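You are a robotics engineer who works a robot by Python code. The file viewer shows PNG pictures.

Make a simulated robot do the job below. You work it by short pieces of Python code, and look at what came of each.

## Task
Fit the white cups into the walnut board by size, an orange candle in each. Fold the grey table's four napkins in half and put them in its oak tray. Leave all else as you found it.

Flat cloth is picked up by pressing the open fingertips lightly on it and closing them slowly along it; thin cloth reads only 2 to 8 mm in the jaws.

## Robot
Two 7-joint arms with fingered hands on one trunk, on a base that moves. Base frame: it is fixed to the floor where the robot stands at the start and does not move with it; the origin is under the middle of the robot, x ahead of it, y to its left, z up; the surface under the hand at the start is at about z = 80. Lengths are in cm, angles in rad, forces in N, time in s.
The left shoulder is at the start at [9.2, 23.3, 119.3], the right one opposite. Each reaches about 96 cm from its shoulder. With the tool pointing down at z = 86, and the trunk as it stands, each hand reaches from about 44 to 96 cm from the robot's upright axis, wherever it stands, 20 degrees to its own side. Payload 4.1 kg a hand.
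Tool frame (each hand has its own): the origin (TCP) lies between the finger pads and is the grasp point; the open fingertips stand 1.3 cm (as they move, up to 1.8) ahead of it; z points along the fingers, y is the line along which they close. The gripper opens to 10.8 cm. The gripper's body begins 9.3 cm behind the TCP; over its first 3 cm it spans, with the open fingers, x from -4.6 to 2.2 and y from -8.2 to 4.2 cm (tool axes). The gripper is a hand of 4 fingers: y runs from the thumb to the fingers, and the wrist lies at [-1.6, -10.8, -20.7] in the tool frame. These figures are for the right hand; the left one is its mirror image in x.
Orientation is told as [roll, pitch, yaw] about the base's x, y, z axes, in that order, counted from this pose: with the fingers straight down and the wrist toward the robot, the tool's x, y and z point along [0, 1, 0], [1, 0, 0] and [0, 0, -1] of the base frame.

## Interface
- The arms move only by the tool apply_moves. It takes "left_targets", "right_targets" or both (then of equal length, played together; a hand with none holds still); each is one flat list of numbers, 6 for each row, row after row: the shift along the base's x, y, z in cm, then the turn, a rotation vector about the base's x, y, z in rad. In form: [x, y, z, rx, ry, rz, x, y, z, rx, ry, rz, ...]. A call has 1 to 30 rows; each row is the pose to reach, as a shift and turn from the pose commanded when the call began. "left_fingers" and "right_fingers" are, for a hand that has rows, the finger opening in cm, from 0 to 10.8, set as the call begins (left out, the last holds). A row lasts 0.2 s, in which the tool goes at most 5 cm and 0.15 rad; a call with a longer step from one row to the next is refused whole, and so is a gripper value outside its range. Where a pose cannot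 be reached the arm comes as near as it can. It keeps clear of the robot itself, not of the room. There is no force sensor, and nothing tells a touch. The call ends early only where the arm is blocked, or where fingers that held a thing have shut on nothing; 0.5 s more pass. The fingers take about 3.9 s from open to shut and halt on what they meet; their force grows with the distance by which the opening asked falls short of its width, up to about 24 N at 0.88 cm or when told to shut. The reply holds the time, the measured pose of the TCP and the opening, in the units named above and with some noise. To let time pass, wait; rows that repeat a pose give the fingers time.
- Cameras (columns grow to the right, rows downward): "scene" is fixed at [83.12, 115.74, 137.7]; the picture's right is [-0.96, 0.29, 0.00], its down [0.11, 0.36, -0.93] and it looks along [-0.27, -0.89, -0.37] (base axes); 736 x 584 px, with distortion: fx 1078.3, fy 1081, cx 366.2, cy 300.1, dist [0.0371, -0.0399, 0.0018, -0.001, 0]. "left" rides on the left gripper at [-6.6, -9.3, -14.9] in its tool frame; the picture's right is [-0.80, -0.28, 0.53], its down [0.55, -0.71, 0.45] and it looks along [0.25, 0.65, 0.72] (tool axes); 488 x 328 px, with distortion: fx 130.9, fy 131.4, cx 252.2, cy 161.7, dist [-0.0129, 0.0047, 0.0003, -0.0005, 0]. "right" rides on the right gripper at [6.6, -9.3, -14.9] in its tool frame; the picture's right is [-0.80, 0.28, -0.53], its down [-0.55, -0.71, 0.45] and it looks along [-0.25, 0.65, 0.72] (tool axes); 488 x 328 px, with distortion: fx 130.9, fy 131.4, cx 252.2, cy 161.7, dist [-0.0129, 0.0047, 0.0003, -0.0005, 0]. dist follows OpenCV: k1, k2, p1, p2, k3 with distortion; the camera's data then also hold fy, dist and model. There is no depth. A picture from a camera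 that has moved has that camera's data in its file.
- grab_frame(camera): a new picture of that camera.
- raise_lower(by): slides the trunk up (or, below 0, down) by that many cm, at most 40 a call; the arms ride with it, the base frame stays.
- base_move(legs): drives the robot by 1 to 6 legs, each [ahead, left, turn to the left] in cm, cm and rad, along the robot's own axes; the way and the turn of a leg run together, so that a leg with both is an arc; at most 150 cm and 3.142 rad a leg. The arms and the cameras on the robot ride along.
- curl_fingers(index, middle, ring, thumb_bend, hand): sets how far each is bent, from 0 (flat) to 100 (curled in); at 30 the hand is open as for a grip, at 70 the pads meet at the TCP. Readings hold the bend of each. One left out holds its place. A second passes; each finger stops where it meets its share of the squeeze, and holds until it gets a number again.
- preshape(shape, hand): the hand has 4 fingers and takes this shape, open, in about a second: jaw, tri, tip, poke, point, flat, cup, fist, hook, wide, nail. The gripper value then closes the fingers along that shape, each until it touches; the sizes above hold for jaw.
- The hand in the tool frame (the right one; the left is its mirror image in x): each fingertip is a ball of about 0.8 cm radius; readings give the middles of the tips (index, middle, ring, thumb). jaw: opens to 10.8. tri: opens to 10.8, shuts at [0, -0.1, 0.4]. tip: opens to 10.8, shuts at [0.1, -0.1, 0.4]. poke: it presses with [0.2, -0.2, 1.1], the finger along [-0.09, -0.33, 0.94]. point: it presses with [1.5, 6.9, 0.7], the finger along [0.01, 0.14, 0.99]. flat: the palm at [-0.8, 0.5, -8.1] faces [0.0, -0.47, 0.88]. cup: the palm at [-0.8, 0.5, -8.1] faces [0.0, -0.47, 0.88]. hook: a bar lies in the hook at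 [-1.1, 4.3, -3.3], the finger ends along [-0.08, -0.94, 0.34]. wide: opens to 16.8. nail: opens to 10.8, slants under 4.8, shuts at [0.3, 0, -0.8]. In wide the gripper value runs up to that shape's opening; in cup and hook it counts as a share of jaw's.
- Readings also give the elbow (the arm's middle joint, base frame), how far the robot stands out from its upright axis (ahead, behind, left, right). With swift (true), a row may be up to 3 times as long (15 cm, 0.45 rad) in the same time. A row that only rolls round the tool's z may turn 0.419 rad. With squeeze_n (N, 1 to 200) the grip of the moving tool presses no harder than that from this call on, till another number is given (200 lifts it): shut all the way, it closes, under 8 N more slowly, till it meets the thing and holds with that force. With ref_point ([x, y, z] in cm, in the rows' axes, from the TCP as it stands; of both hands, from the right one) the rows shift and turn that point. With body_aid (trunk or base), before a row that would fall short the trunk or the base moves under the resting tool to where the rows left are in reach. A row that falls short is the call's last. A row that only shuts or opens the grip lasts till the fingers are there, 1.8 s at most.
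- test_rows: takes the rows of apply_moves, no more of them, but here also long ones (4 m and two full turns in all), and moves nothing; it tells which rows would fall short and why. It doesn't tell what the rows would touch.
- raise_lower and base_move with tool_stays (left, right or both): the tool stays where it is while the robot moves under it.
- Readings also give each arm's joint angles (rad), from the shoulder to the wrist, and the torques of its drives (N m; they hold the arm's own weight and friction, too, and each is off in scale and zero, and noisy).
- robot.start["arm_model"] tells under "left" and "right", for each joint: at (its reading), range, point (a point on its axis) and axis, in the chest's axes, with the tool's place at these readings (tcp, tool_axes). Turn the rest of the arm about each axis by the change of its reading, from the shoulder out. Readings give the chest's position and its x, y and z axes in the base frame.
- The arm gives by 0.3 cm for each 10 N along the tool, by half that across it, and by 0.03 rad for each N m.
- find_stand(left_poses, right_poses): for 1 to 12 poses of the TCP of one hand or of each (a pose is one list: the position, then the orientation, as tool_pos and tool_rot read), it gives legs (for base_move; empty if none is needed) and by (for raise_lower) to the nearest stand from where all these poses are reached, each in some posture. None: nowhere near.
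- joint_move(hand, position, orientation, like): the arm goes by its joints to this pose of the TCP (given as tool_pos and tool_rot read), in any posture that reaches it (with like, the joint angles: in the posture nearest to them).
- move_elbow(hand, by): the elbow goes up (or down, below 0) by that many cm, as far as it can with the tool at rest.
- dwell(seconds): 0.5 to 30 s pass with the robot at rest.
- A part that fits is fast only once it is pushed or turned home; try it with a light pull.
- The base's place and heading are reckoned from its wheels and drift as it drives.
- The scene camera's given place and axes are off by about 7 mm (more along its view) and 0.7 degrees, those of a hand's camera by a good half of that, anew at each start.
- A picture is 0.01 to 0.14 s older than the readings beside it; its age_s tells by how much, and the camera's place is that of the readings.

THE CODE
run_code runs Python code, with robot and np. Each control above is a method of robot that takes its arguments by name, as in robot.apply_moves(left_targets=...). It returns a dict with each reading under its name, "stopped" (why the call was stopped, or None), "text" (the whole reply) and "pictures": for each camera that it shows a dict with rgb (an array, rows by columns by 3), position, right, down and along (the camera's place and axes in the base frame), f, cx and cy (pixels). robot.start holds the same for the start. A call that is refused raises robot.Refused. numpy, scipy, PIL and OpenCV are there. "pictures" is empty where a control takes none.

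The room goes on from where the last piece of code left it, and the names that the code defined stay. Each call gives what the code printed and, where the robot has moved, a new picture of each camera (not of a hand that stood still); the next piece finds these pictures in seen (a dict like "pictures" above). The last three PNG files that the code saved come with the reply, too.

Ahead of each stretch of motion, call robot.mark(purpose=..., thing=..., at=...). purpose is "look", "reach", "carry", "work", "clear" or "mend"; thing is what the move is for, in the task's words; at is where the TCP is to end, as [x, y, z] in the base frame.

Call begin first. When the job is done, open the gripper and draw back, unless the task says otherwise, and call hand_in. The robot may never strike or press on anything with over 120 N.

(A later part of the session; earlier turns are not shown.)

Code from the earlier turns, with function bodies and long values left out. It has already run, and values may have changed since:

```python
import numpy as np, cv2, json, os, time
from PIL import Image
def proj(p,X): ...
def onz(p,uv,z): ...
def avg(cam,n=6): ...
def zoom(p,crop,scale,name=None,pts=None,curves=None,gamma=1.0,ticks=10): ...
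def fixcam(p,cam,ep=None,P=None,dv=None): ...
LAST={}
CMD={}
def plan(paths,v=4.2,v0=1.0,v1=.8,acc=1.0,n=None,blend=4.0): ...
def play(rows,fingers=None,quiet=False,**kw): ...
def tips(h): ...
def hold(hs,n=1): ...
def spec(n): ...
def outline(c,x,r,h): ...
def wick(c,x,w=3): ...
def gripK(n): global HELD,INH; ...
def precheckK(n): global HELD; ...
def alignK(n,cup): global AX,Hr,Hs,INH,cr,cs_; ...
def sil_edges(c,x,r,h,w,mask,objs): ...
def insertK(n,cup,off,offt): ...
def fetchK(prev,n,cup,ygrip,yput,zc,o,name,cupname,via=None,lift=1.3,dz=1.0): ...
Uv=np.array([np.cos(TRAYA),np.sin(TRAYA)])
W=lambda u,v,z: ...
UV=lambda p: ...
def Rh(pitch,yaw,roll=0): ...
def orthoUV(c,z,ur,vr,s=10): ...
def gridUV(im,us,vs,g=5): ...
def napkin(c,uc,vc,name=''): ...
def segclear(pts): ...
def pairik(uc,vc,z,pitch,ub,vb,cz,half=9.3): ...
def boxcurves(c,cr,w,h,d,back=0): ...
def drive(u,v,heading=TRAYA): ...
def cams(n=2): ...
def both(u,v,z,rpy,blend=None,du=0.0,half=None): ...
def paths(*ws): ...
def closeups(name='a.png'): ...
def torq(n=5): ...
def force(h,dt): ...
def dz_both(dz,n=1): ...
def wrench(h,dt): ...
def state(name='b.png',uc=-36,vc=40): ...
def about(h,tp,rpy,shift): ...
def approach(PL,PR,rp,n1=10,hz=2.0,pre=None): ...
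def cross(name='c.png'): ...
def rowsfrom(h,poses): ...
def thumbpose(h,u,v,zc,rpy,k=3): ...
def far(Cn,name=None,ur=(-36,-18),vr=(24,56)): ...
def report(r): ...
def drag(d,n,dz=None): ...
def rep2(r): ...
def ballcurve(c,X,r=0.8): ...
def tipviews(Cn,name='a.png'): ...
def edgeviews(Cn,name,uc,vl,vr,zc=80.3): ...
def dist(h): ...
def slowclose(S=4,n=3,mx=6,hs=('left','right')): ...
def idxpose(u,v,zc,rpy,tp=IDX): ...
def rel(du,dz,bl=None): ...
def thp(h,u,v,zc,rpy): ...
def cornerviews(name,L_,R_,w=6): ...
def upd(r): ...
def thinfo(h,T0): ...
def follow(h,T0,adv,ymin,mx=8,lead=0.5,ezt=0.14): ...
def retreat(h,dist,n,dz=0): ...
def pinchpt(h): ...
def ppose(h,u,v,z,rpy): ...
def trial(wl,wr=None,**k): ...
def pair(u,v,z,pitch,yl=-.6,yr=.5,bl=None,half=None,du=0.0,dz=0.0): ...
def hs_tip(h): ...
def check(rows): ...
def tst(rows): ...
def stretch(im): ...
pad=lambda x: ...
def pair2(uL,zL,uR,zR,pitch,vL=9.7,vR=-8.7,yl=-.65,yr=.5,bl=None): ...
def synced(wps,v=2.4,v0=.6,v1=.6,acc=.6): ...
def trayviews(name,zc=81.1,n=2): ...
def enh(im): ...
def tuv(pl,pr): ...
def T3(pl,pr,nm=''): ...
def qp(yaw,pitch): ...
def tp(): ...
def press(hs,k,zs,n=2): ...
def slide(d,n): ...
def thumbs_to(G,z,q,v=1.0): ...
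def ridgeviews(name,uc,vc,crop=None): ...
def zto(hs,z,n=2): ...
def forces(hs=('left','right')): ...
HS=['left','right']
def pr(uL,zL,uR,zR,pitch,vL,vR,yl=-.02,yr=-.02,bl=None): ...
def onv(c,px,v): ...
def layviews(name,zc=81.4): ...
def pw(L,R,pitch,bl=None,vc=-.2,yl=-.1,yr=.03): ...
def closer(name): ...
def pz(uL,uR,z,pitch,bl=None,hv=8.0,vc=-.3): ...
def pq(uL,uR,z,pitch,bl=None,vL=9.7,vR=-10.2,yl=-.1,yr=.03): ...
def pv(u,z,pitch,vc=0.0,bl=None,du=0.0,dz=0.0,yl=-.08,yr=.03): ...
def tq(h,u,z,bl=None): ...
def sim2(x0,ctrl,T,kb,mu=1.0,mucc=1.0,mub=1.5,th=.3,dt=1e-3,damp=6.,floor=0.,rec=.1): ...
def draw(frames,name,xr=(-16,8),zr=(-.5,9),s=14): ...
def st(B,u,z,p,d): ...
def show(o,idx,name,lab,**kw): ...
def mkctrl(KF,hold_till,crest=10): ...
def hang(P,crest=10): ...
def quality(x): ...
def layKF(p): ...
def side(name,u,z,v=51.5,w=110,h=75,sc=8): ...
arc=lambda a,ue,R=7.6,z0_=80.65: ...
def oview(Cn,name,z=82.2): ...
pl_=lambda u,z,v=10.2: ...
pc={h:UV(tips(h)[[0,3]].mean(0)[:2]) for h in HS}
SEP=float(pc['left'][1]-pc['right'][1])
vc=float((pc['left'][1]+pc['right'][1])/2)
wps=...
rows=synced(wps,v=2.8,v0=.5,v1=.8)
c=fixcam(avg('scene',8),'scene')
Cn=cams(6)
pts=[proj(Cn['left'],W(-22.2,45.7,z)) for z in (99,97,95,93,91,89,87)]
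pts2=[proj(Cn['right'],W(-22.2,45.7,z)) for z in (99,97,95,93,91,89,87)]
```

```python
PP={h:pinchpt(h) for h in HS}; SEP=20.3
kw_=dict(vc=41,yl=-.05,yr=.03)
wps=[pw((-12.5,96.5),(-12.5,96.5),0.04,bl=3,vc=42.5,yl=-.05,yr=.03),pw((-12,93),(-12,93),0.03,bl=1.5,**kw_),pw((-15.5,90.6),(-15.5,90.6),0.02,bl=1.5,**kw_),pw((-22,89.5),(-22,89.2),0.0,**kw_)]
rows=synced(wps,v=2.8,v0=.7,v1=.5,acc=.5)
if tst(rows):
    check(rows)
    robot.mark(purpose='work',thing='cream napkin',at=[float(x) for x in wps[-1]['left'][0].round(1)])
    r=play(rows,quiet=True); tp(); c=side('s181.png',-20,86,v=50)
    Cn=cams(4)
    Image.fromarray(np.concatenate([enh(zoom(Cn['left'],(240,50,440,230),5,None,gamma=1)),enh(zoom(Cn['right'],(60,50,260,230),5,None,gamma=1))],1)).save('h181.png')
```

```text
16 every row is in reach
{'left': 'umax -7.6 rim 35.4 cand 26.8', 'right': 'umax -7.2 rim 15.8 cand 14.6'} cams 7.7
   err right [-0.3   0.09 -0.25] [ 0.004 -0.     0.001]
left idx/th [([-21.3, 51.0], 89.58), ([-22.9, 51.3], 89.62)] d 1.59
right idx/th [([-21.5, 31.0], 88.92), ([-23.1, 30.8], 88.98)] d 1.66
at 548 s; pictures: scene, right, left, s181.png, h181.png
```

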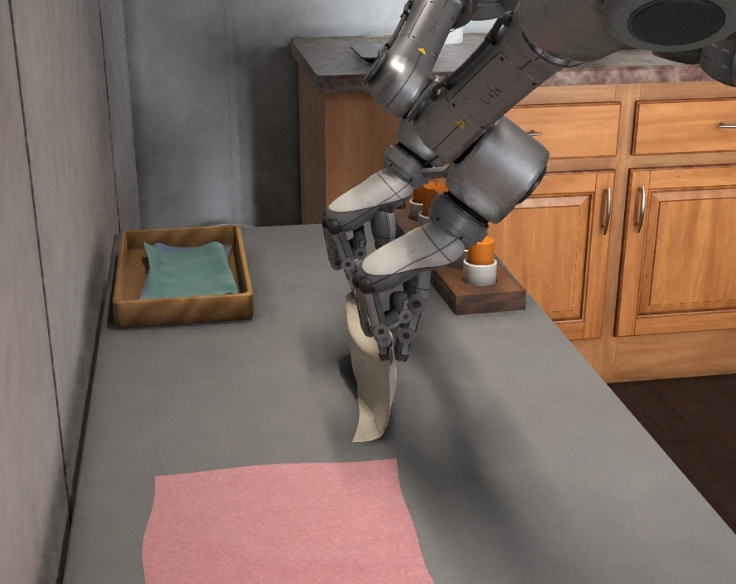

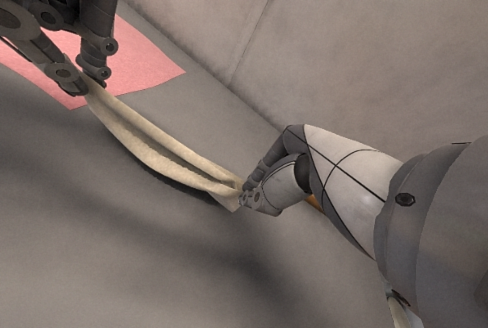

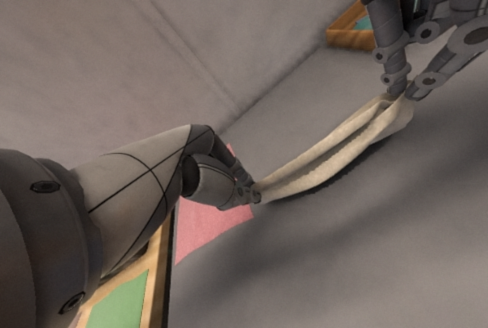

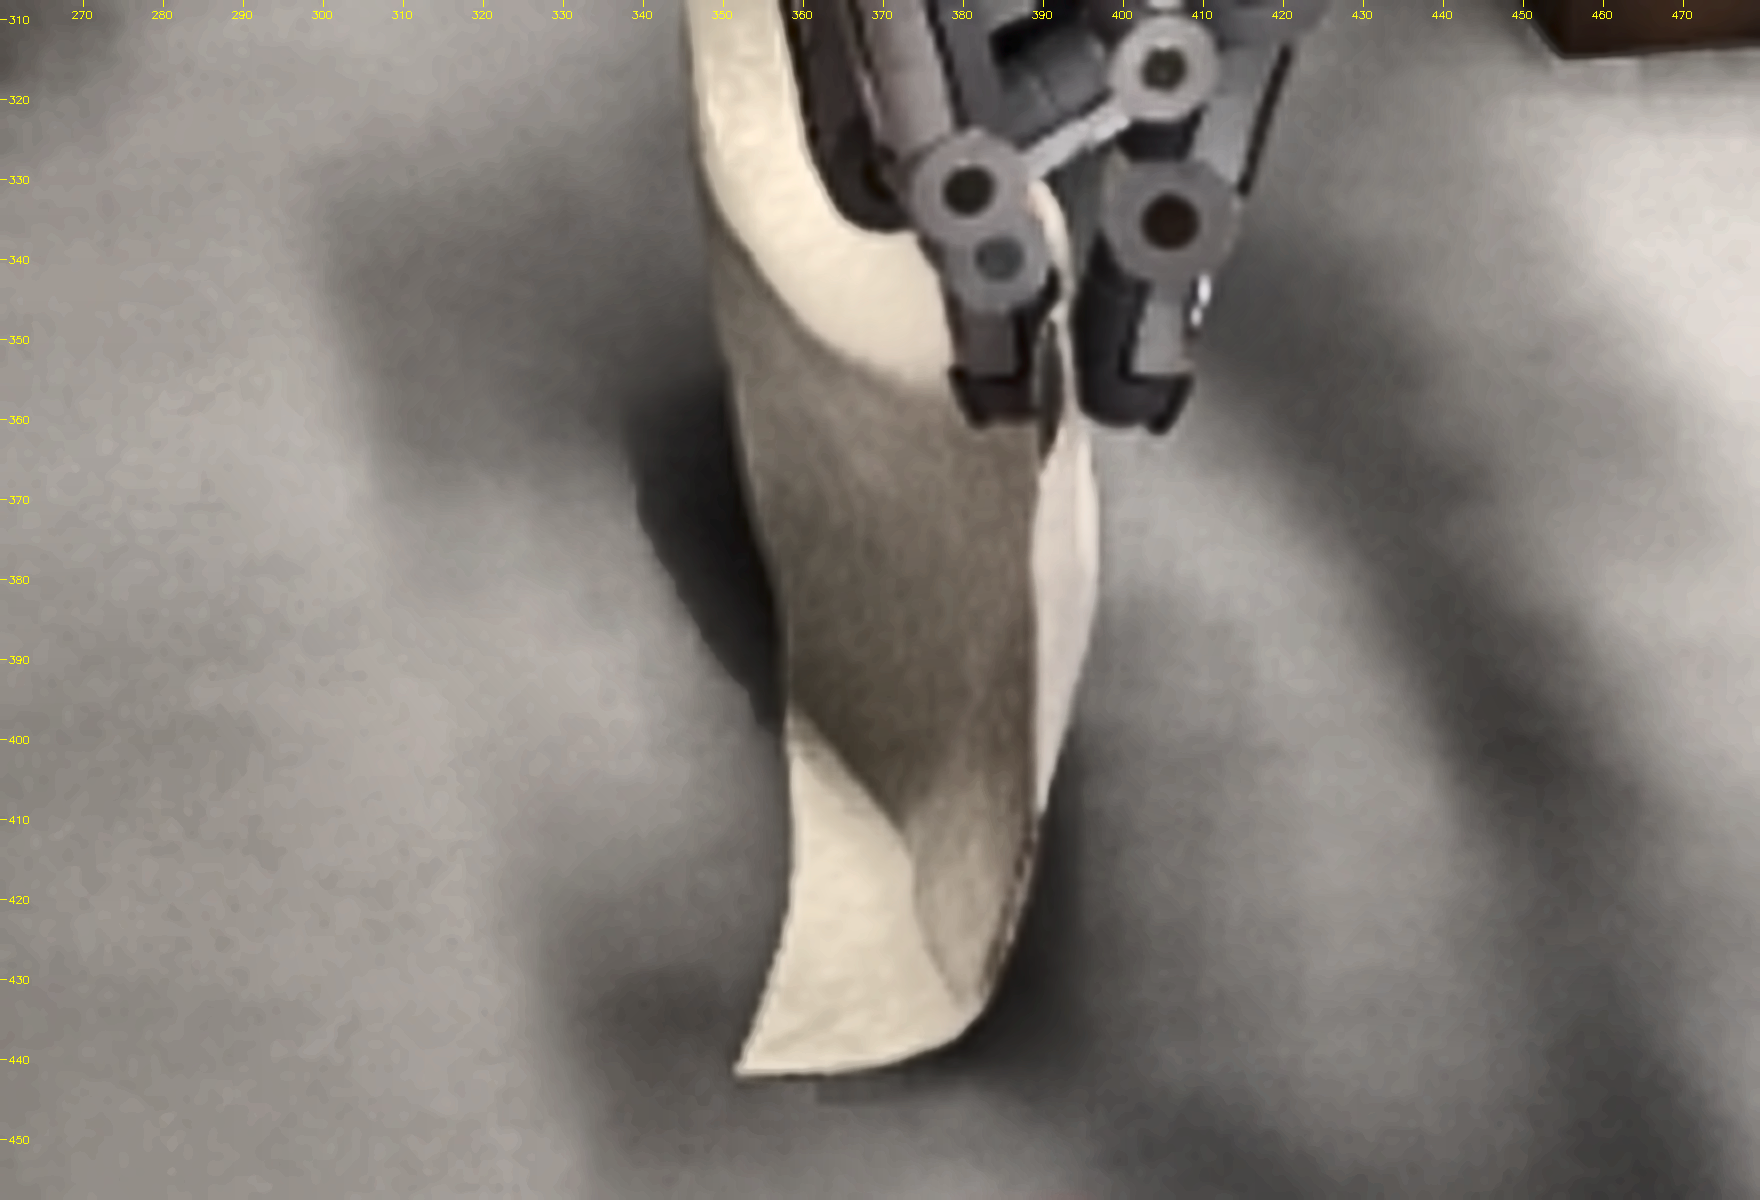

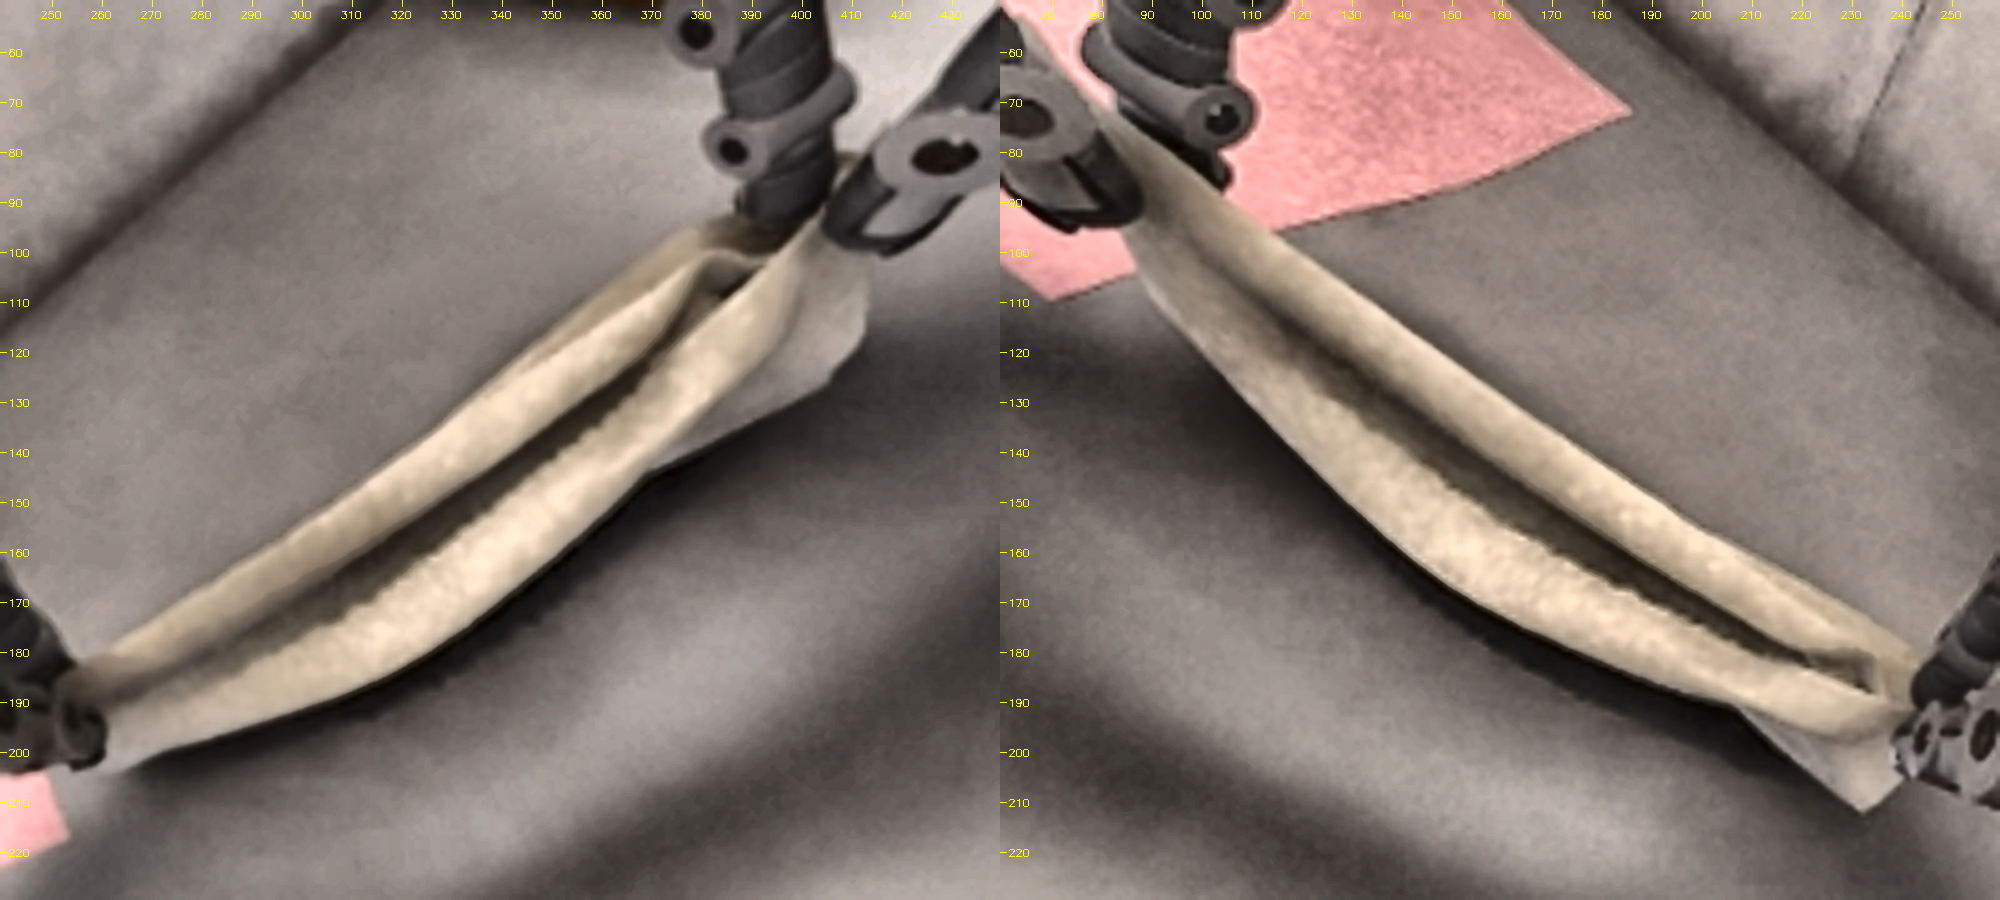

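```python
for nm,px in (('long L',(352,441.7)),('long mid',(358.5,402))):
    print(nm,UV(np.ravel(onz(c,np.array(px,float),80.3))[:2]).round(2))
for nm,px,v in (('short L',(381,433),53),('short 47',(373.5,413),47),('short mid',(358.5,398),43),('R',(352,358),29),('pinch',(392,355),51.1)): print(nm,onv(c,px,v))
T3((405,127),(232.5,212),'near R corner')
```

```text
long L [-17.6   52.24]
long mid [-19.81  43.04]
short L [-20.67  53.    81.51]
short 47 [-20.9   47.    80.81]
short mid [-19.82  43.    80.8 ]
R [-21.23  29.    79.46]
pinch [-22.17  51.1   89.81]
near R corner [-22.56  28.67] 80.66 [array([-0.4, -0.3]), array([-0.2,  0.3])]
at 548 s; pictures: none, as the robot has not moved
```

```python
rows=synced([pw((-19.6,89.5),(-18.6,89.7),0.0,**kw_)],v=1.1,v0=.5,v1=.4)
r=play(rows,quiet=True)
wps=[pw((-19.9,88.5),(-20.4,88.6),0.02,bl=.5,**kw_),pw((-21.4,87.1),(-22.5,87.3),.05,bl=.8,**kw_),pw((-22.9,85.4),(-24.2,85.6),.08,bl=.8,**kw_),pw((-24.2,83.5),(-25.6,83.7),.1,**kw_)]
rows=synced(wps,v=1.3,v0=.5,v1=.4)
if tst(rows):
    check(rows); r=play(rows,quiet=True); tp(); c=side('s182.png',-22,84,v=48)
    Cn=cams(4)
    Image.fromarray(np.concatenate([gridUV(*(lambda t:(enh(t[0]),t[1],t[2]))(orthoUV(Cn[k],80.6,(-32,-12),(25,57),28)),g=2) for k in HS],1)).save('o182.png')
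```

```text
err right [-0.32  0.02 -0.24] [ 0.002 -0.004 -0.   ]
9 every row is in reach
{'left': 'umax -14.6 rim 35.3 cand 24.2', 'right': 'umax -13.7 rim 15.8 cand 9.0'} cams 8.1
left idx/th [([-23.6, 51.1], 83.68), ([-25.1, 51.3], 83.56)] d 1.59
right idx/th [([-25.1, 31.0], 83.49), ([-26.7, 30.7], 83.37)] d 1.66
at 551 s; pictures: scene, right, left, s182.png, o182.png
```

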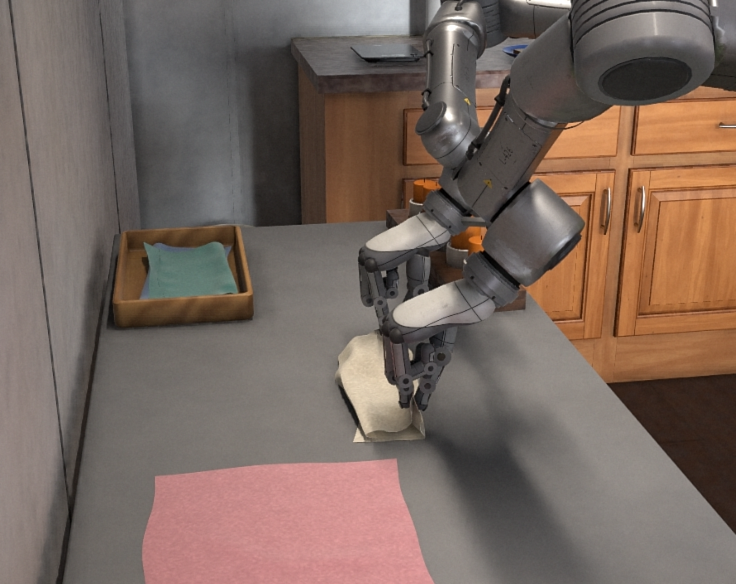

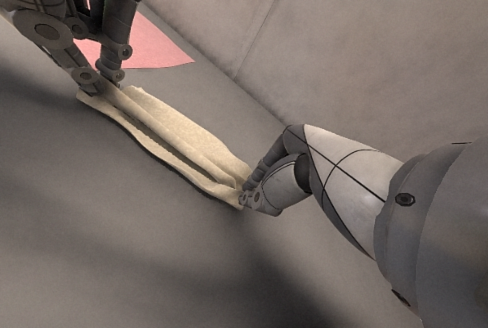

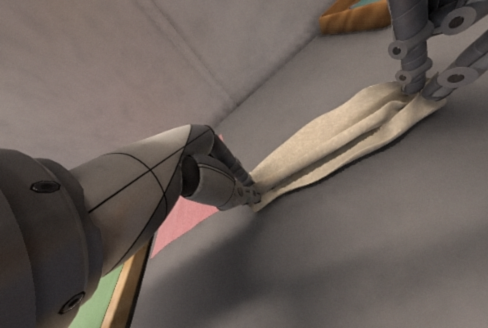

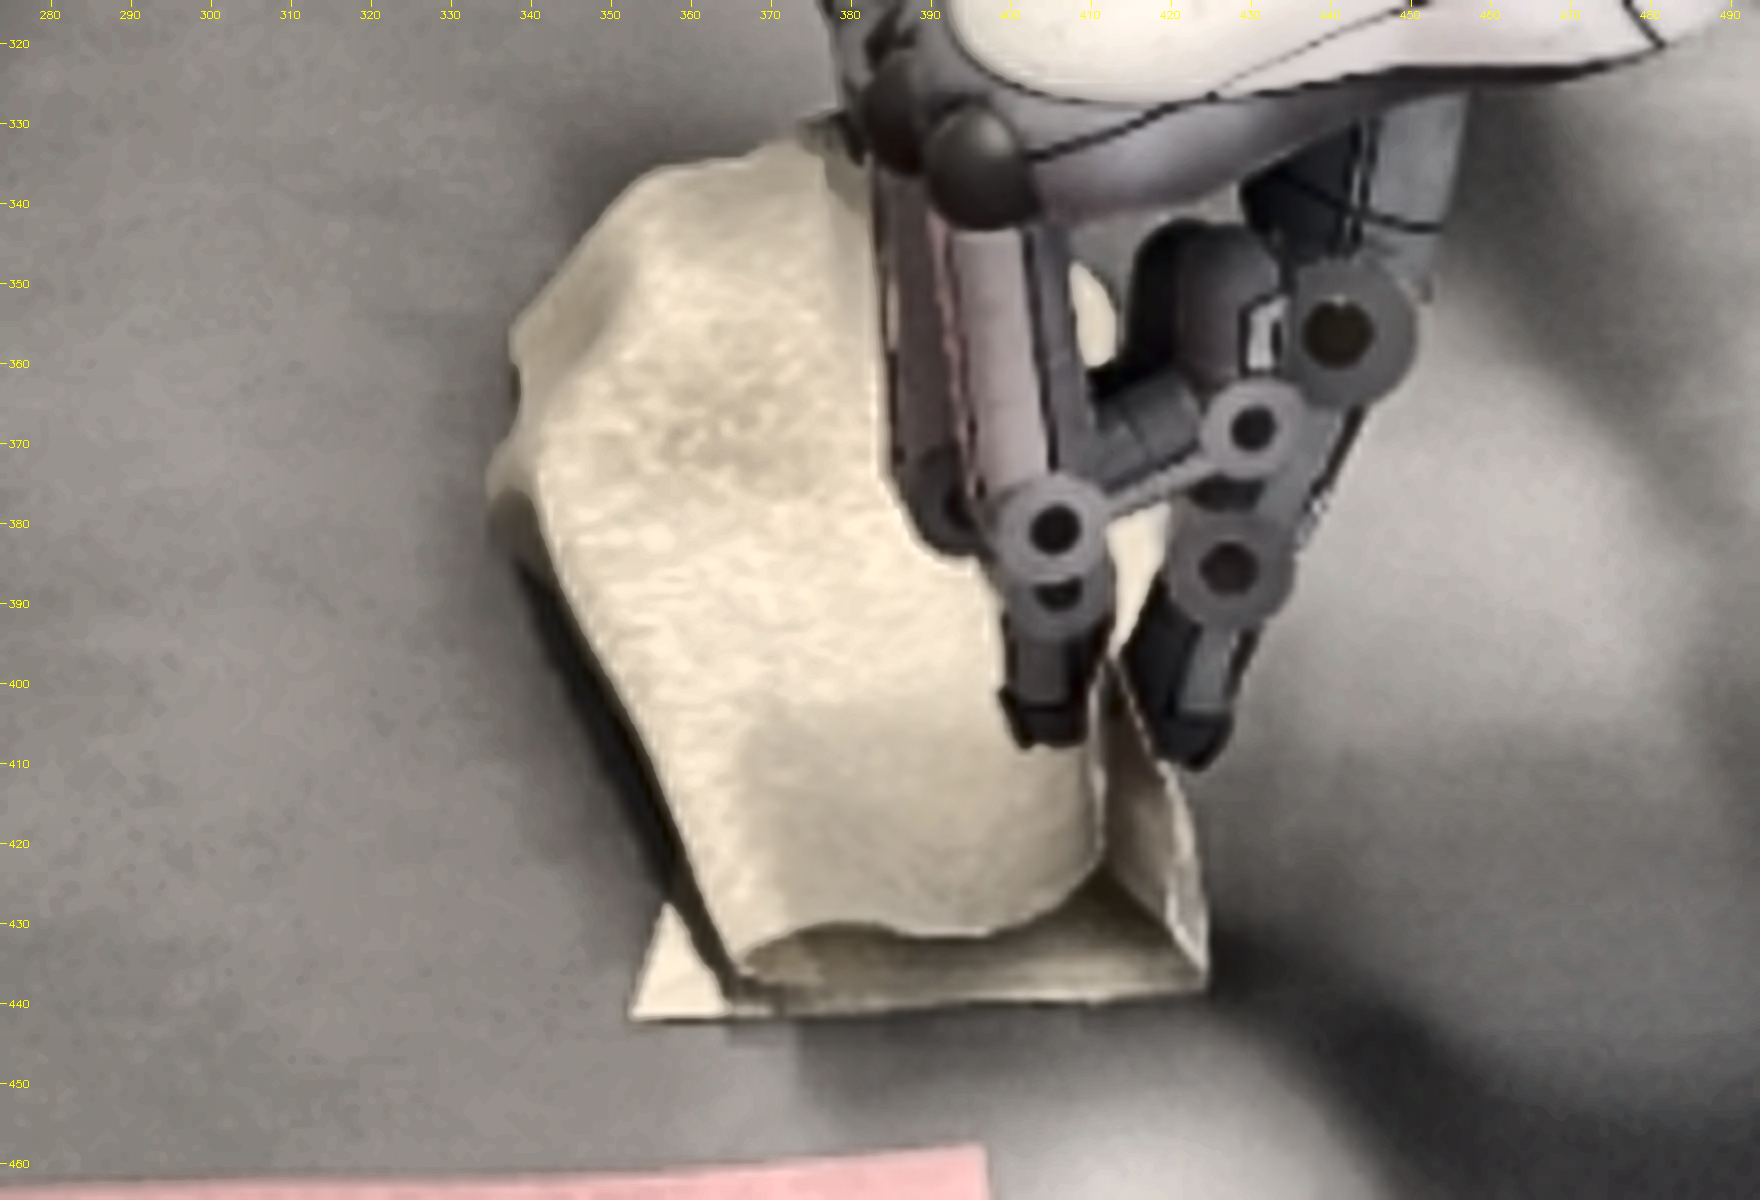

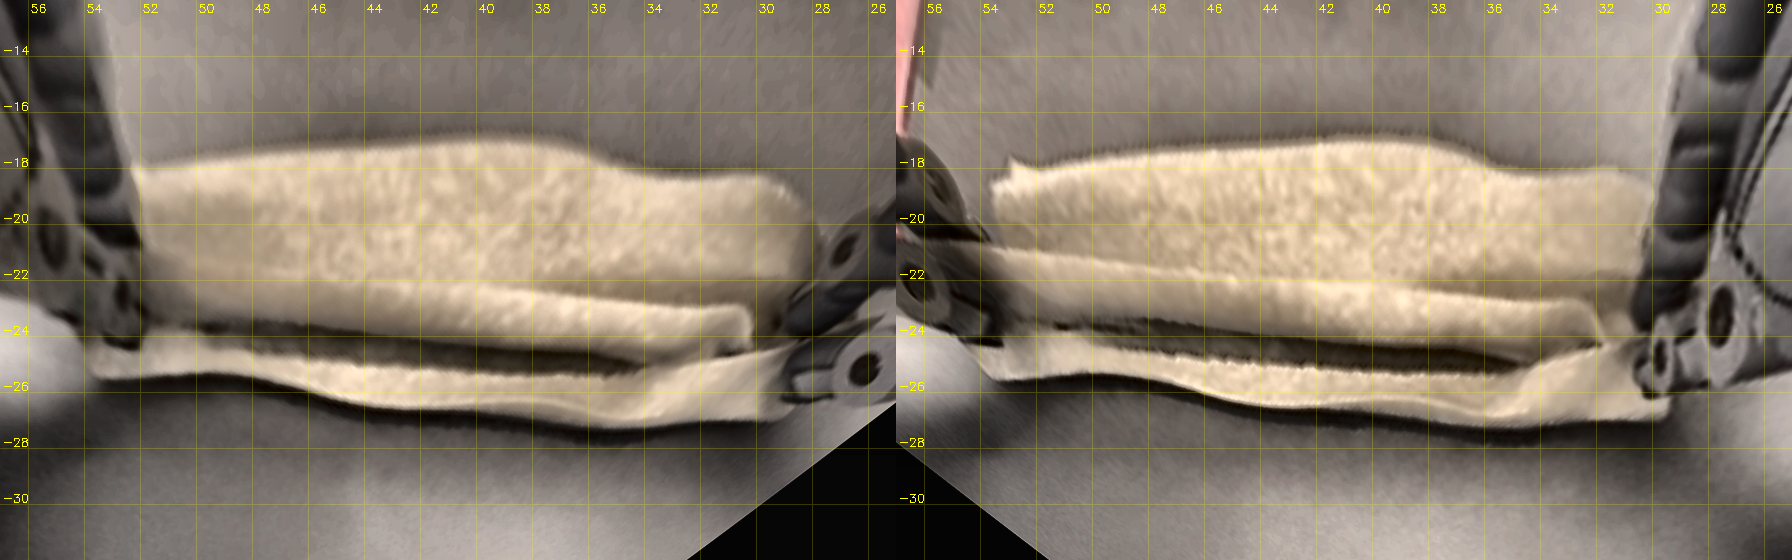

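```python
robot.mark(purpose='clear',thing='cream napkin',at=[float(x) for x in (CMD['left'][0]+np.r_[-1.2*Uv,0]).round(1)])
r=play(slide({'left':(-1.4,0,-.1),'right':(-1.4,0,0)},4),{'left':5,'right':5},quiet=True,squeeze_n=200); tp(); c=side('s183.png',-23,83,v=48)
Cn=cams(4)
def tview(Cn,name,ur=(-33,-13),vr=(25,57),z=80.6): Image.fromarray(np.concatenate([gridUV(*(lambda t:(enh(t[0]),t[1],t[2]))(orthoUV(Cn[k],z,ur,vr,28)),g=2) for k in HS],1)).save(name)
tview(Cn,'o183.png')
```

```text
err right [-0.33 -0.02 -0.28] [ 0.003 -0.003  0.002]
left idx/th [([-22.3, 51.2], 83.91), ([-28.8, 51.7], 83.38)] d 6.54
right idx/th [([-23.5, 30.7], 83.87), ([-30.0, 30.3], 83.23)] d 6.61
at 552 s; pictures: scene, right, left, s183.png, o183.png
```

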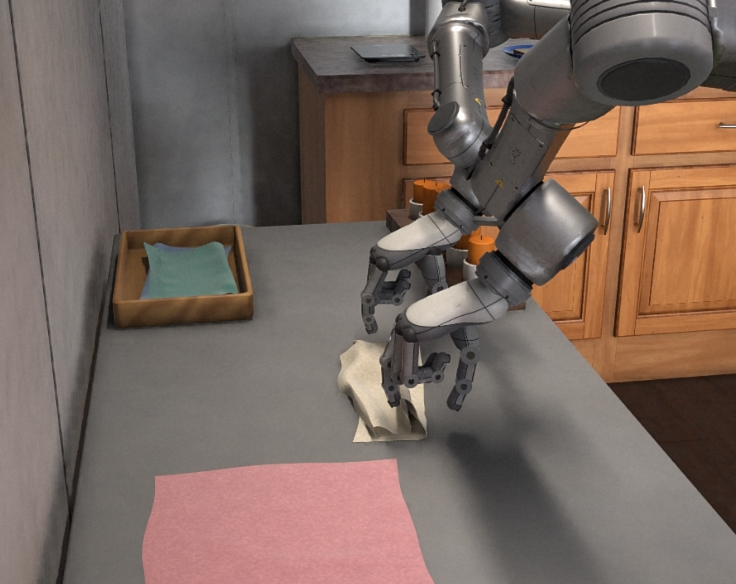

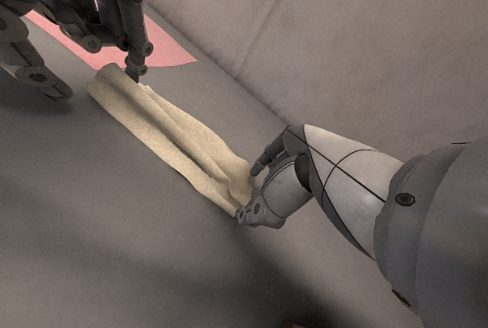

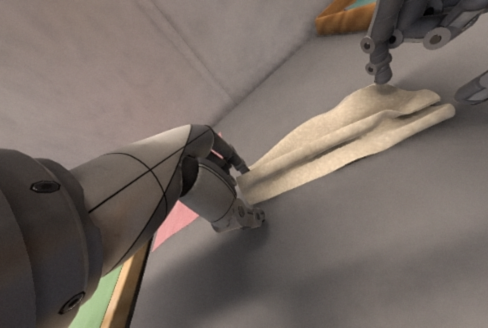

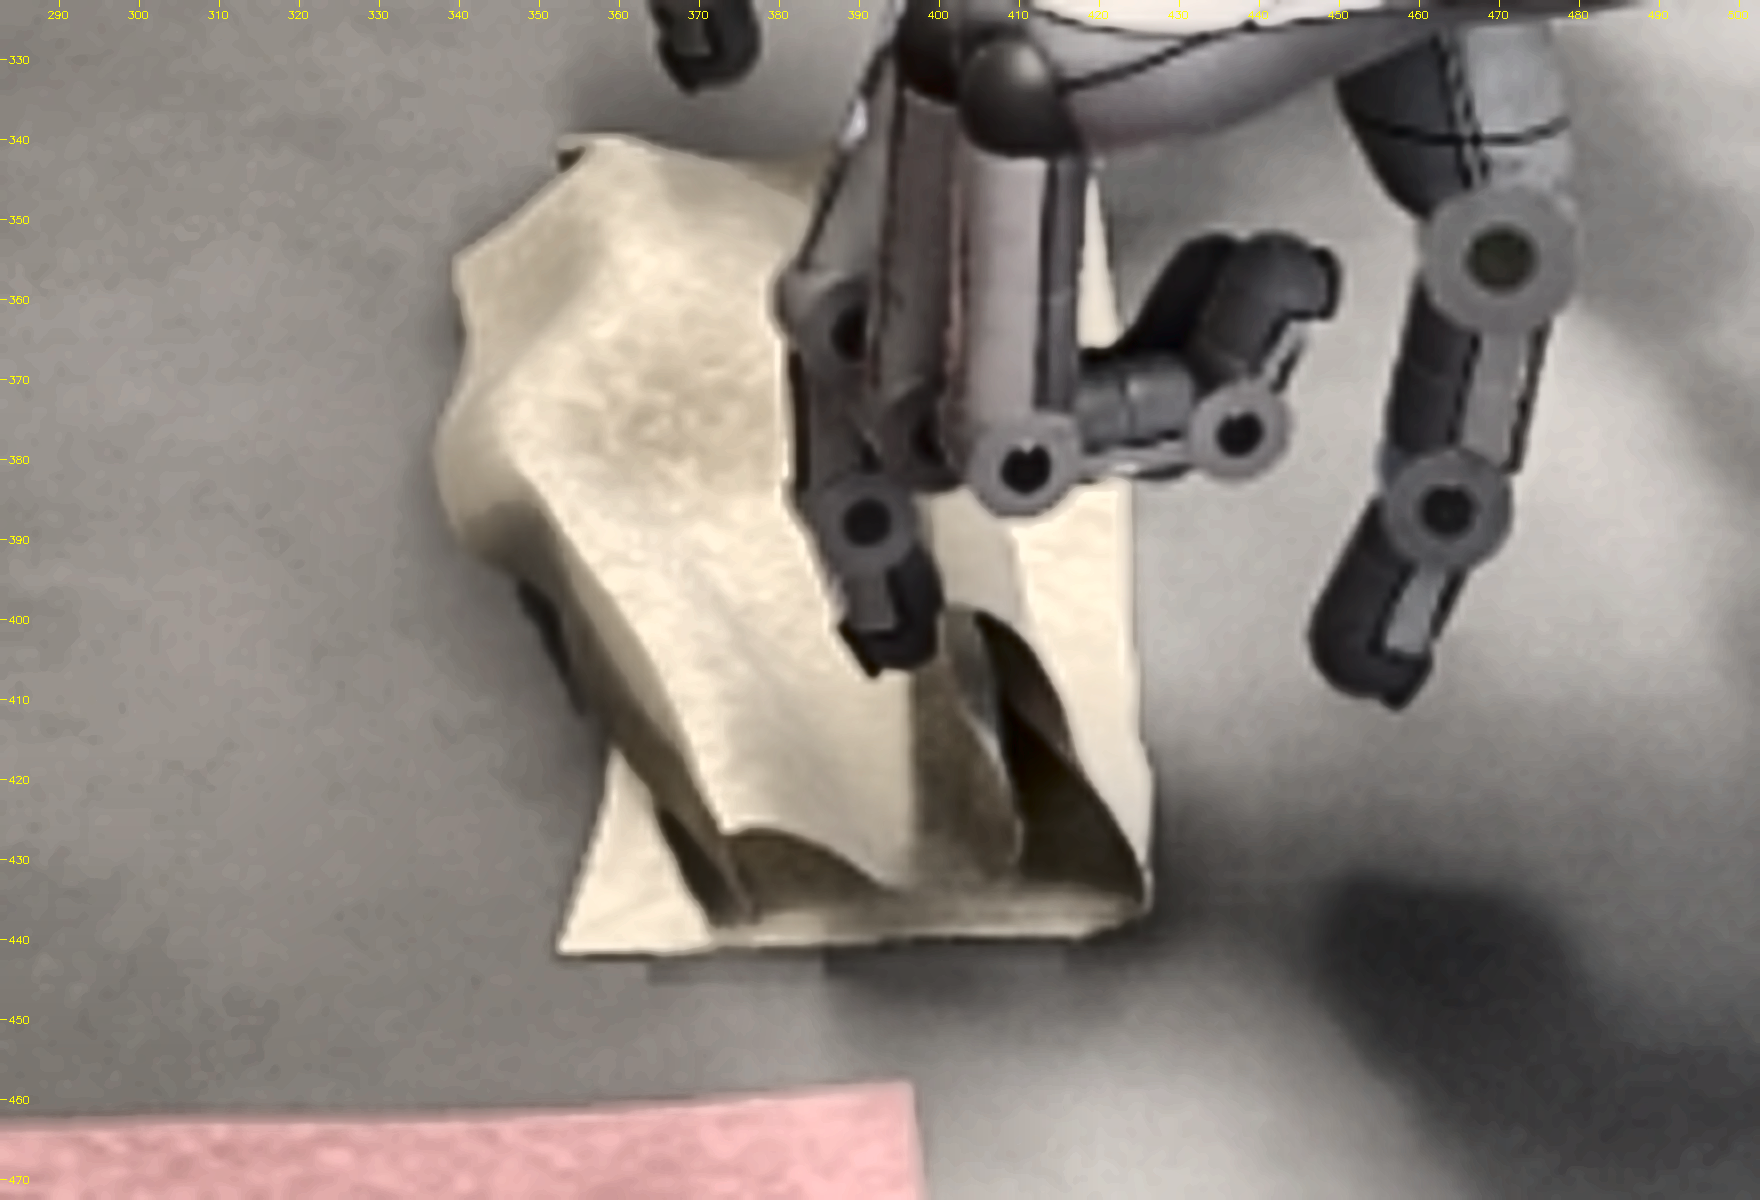

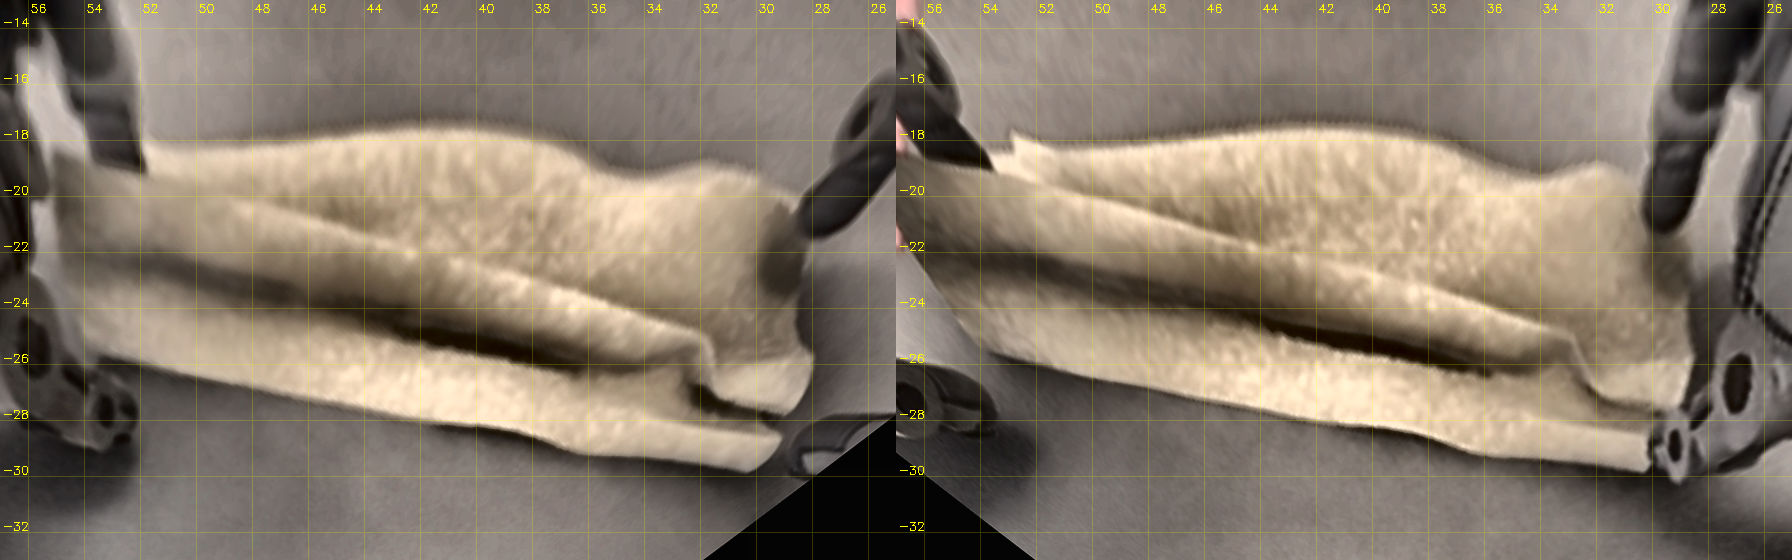

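```python
Cn=cams(8)
Image.fromarray(np.concatenate([enh(zoom(Cn['left'],(330,70,470,170),7,None,gamma=1.2)),enh(zoom(Cn['right'],(150,130,290,230),7,None,gamma=1.2))],1)).save('h184.png')
Image.fromarray(np.concatenate([enh(zoom(Cn['left'],(215,130,355,230),7,None,gamma=1.2)),enh(zoom(Cn['right'],(60,45,200,145),7,None,gamma=1.2))],1)).save('h185.png')
```

```text
at 552 s; pictures: h184.png, h185.png
```

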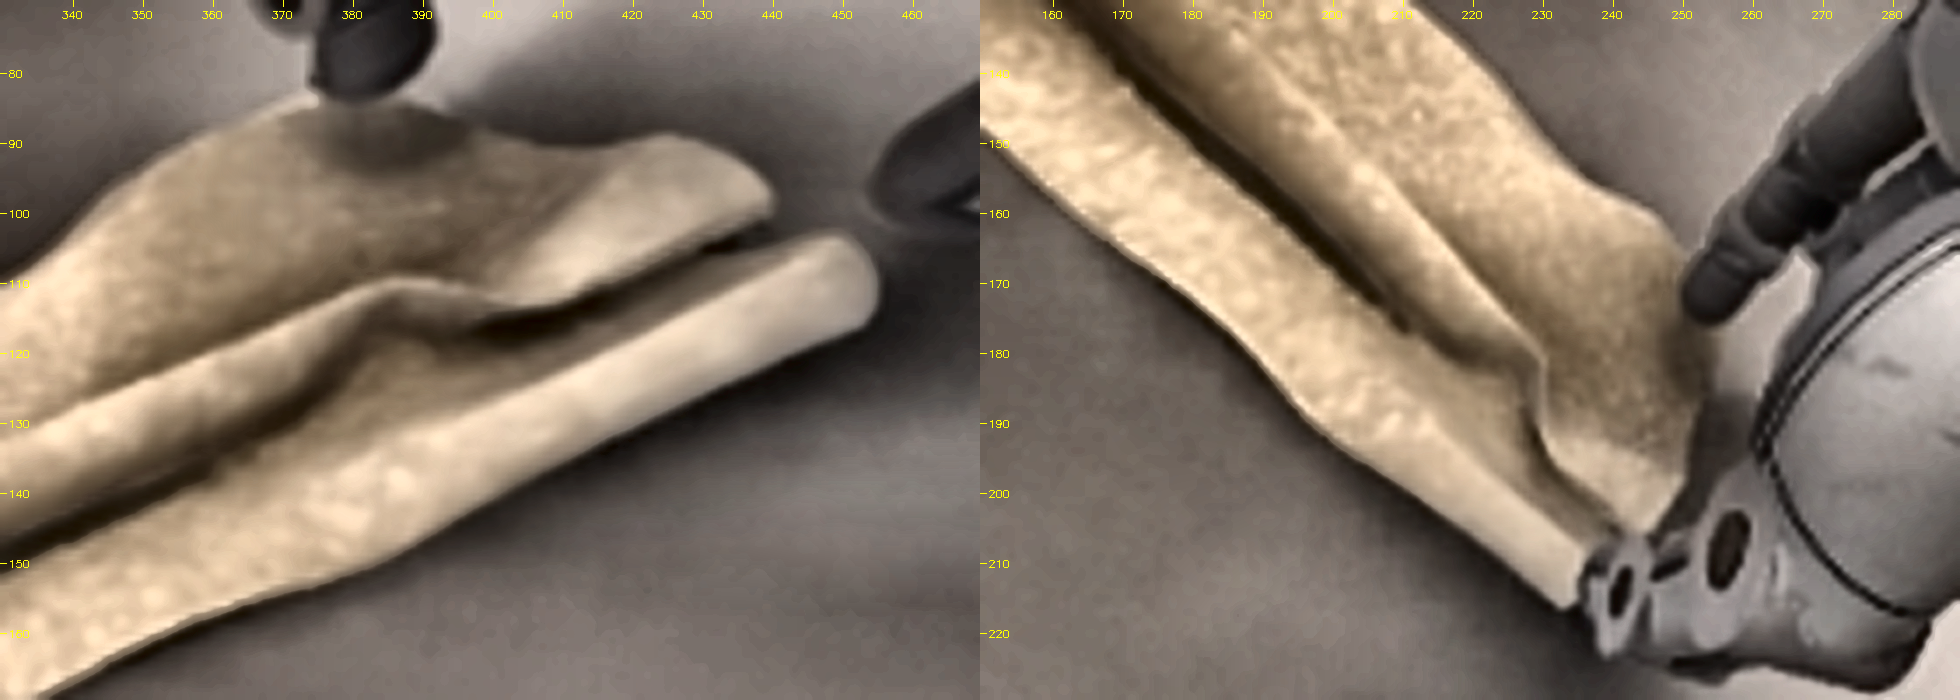

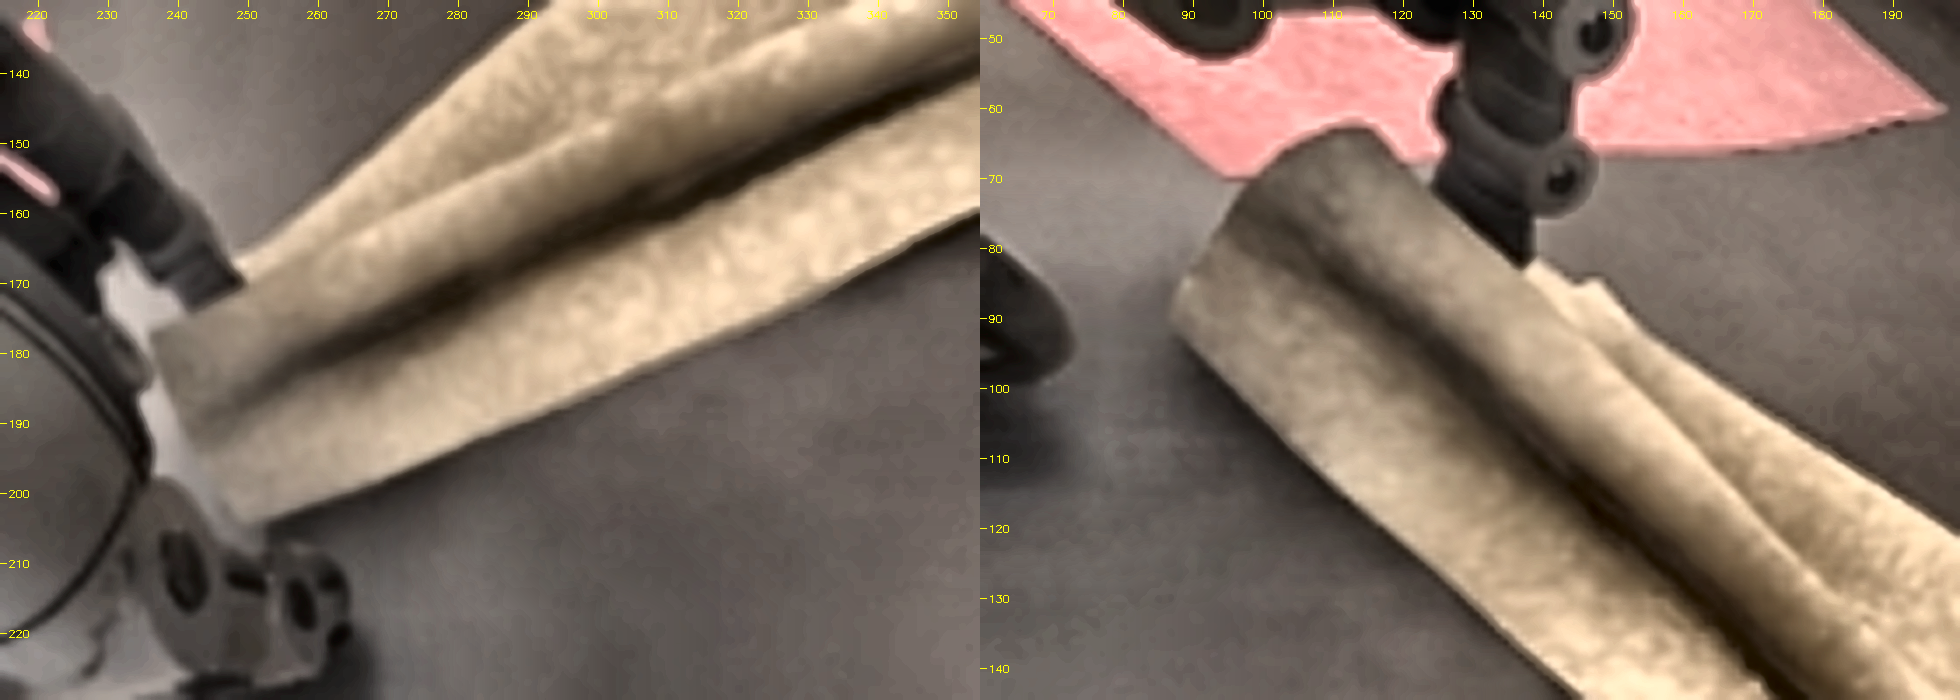

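```python
T3((402,113),(230.5,193),'R piece lip start'); T3((440,99),(245,205),'R piece lip end'); T3((386,109.5),(229.5,181),'kink top'); T3((425,89),(250,196),'R piece top end')
T3((455,113),(233,216),'lower lip R'); T3((236.5,177),(113,62),'crest L end'); T3((249,204),(87,90),'lower lip L'); T3((242,190.5),(96,73),'valley L')
for px in ((404,398.5),(396,400),(397,420),(410,430),(426.5,434)): print(px,onv(c,px,53),onv(c,px,51))
```

```text
R piece lip start [-27.18  32.12] 81.23 [array([0.6, 0.6]), array([ 0.4, -0.5])]
R piece lip end [-27.92  29.41] 81.28 [array([-1.2, -1.3]), array([-0.7,  0.9])]
kink top [-26.47  33.35] 82.54 [array([0.3, 0.4]), array([ 0.2, -0.3])]
R piece top end [-26.56  29.4 ] 82.04 [array([-0.6, -0.8]), array([-0.4,  0.5])]
lower lip R [-29.95  30.44] 81.08 [array([0.3, 0.2]), array([ 0.1, -0.2])]
crest L end [-23.51  52.17] 85.3 [array([0.1, 0.2]), array([ 0.2, -0.2])]
lower lip L [-25.38  53.91] 80.77 [array([0.1, 0.2]), array([ 0.3, -0.2])]
valley L [-24.91  52.74] 83.79 [array([0.3, 0.5]), array([ 0.6, -0.5])]
(404, 398.5) [-23.16  53.    85.47] [-23.58  51.    84.43]
(396, 400) [-22.29  53.    85.36] [-22.69  51.    84.32]
(397, 420) [-22.43  53.    82.94] [-22.83  51.    81.85]
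(410, 430) [-23.89  53.    81.59] [-24.32  51.    80.47]
(426.5, 434) [-25.74  53.    80.93] [-26.21  51.    79.8 ]
at 552 s; pictures: none, as the robot has not moved
```

```python
qH={'left':qp(-.12,.03),'right':qp(.10,.03)}
P={'left':[(W(-24.6,51.2,83.9),qH['left'])],'right':[(W(-26.3,33.4,84.2),qH['right'],1.0),(W(-26.1,33.4,82.15),qH['right'])]}
rows=plan(P,v=1.0,v0=.6,v1=.4)
if tst(rows):
    check(rows)
    robot.mark(purpose='reach',thing='cream napkin',at=[float(x) for x in W(-23.8,51.2,83.8).round(1)])
    TQ0={h:np.array(LAST[h+'_joint torques']) for h in HS}
    r=play(rows,{'left':3.6,'right':3.6},quiet=True); forces(); tp()
    r=play(slide({'left':(.7,0,-.1),'right':(.1,0,0)},4),{'left':1.7,'right':1.7},quiet=True,squeeze_n=6.5); forces(); tp()
    Cn=cams(5); Cn['scene']=side('s186.png',-23,83,v=48); tipviews(Cn,'t186.png'); tview(Cn,'o186.png')
```

```text
6 every row is in reach
{'left': 'umax -19.9 rim 35.4 cand 24.2', 'right': 'umax -21.4 rim 18.5 cand 8.9'} cams 6.7
   err right [-0.3   0.05 -0.26] [ 0.005 -0.001  0.002]
   left ez 0.16 open 3.46 F [ 0. -1. -1.]
   right ez -0.26 open 3.61 F [ 0.6  2.1 -1.4]
left idx/th [([-22.2, 50.9], 83.79), ([-27.4, 51.7], 83.68)] d 5.19
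right idx/th [([-23.9, 33.6], 81.63), ([-29.0, 33.0], 81.44)] d 5.14
   left ez 0.09 open 1.59 F [ 0.7 -1.1 -2.6]
   right ez -0.27 open 1.8 F [ 1.7  0.8 -2.8]
left idx/th [([-22.8, 51.0], 83.56), ([-25.5, 51.3], 83.62)] d 2.79
right idx/th [([-24.7, 33.7], 81.53), ([-28.0, 33.1], 81.44)] d 3.35
at 556 s; pictures: scene, right, left, s186.png, t186.png, o186.png
```

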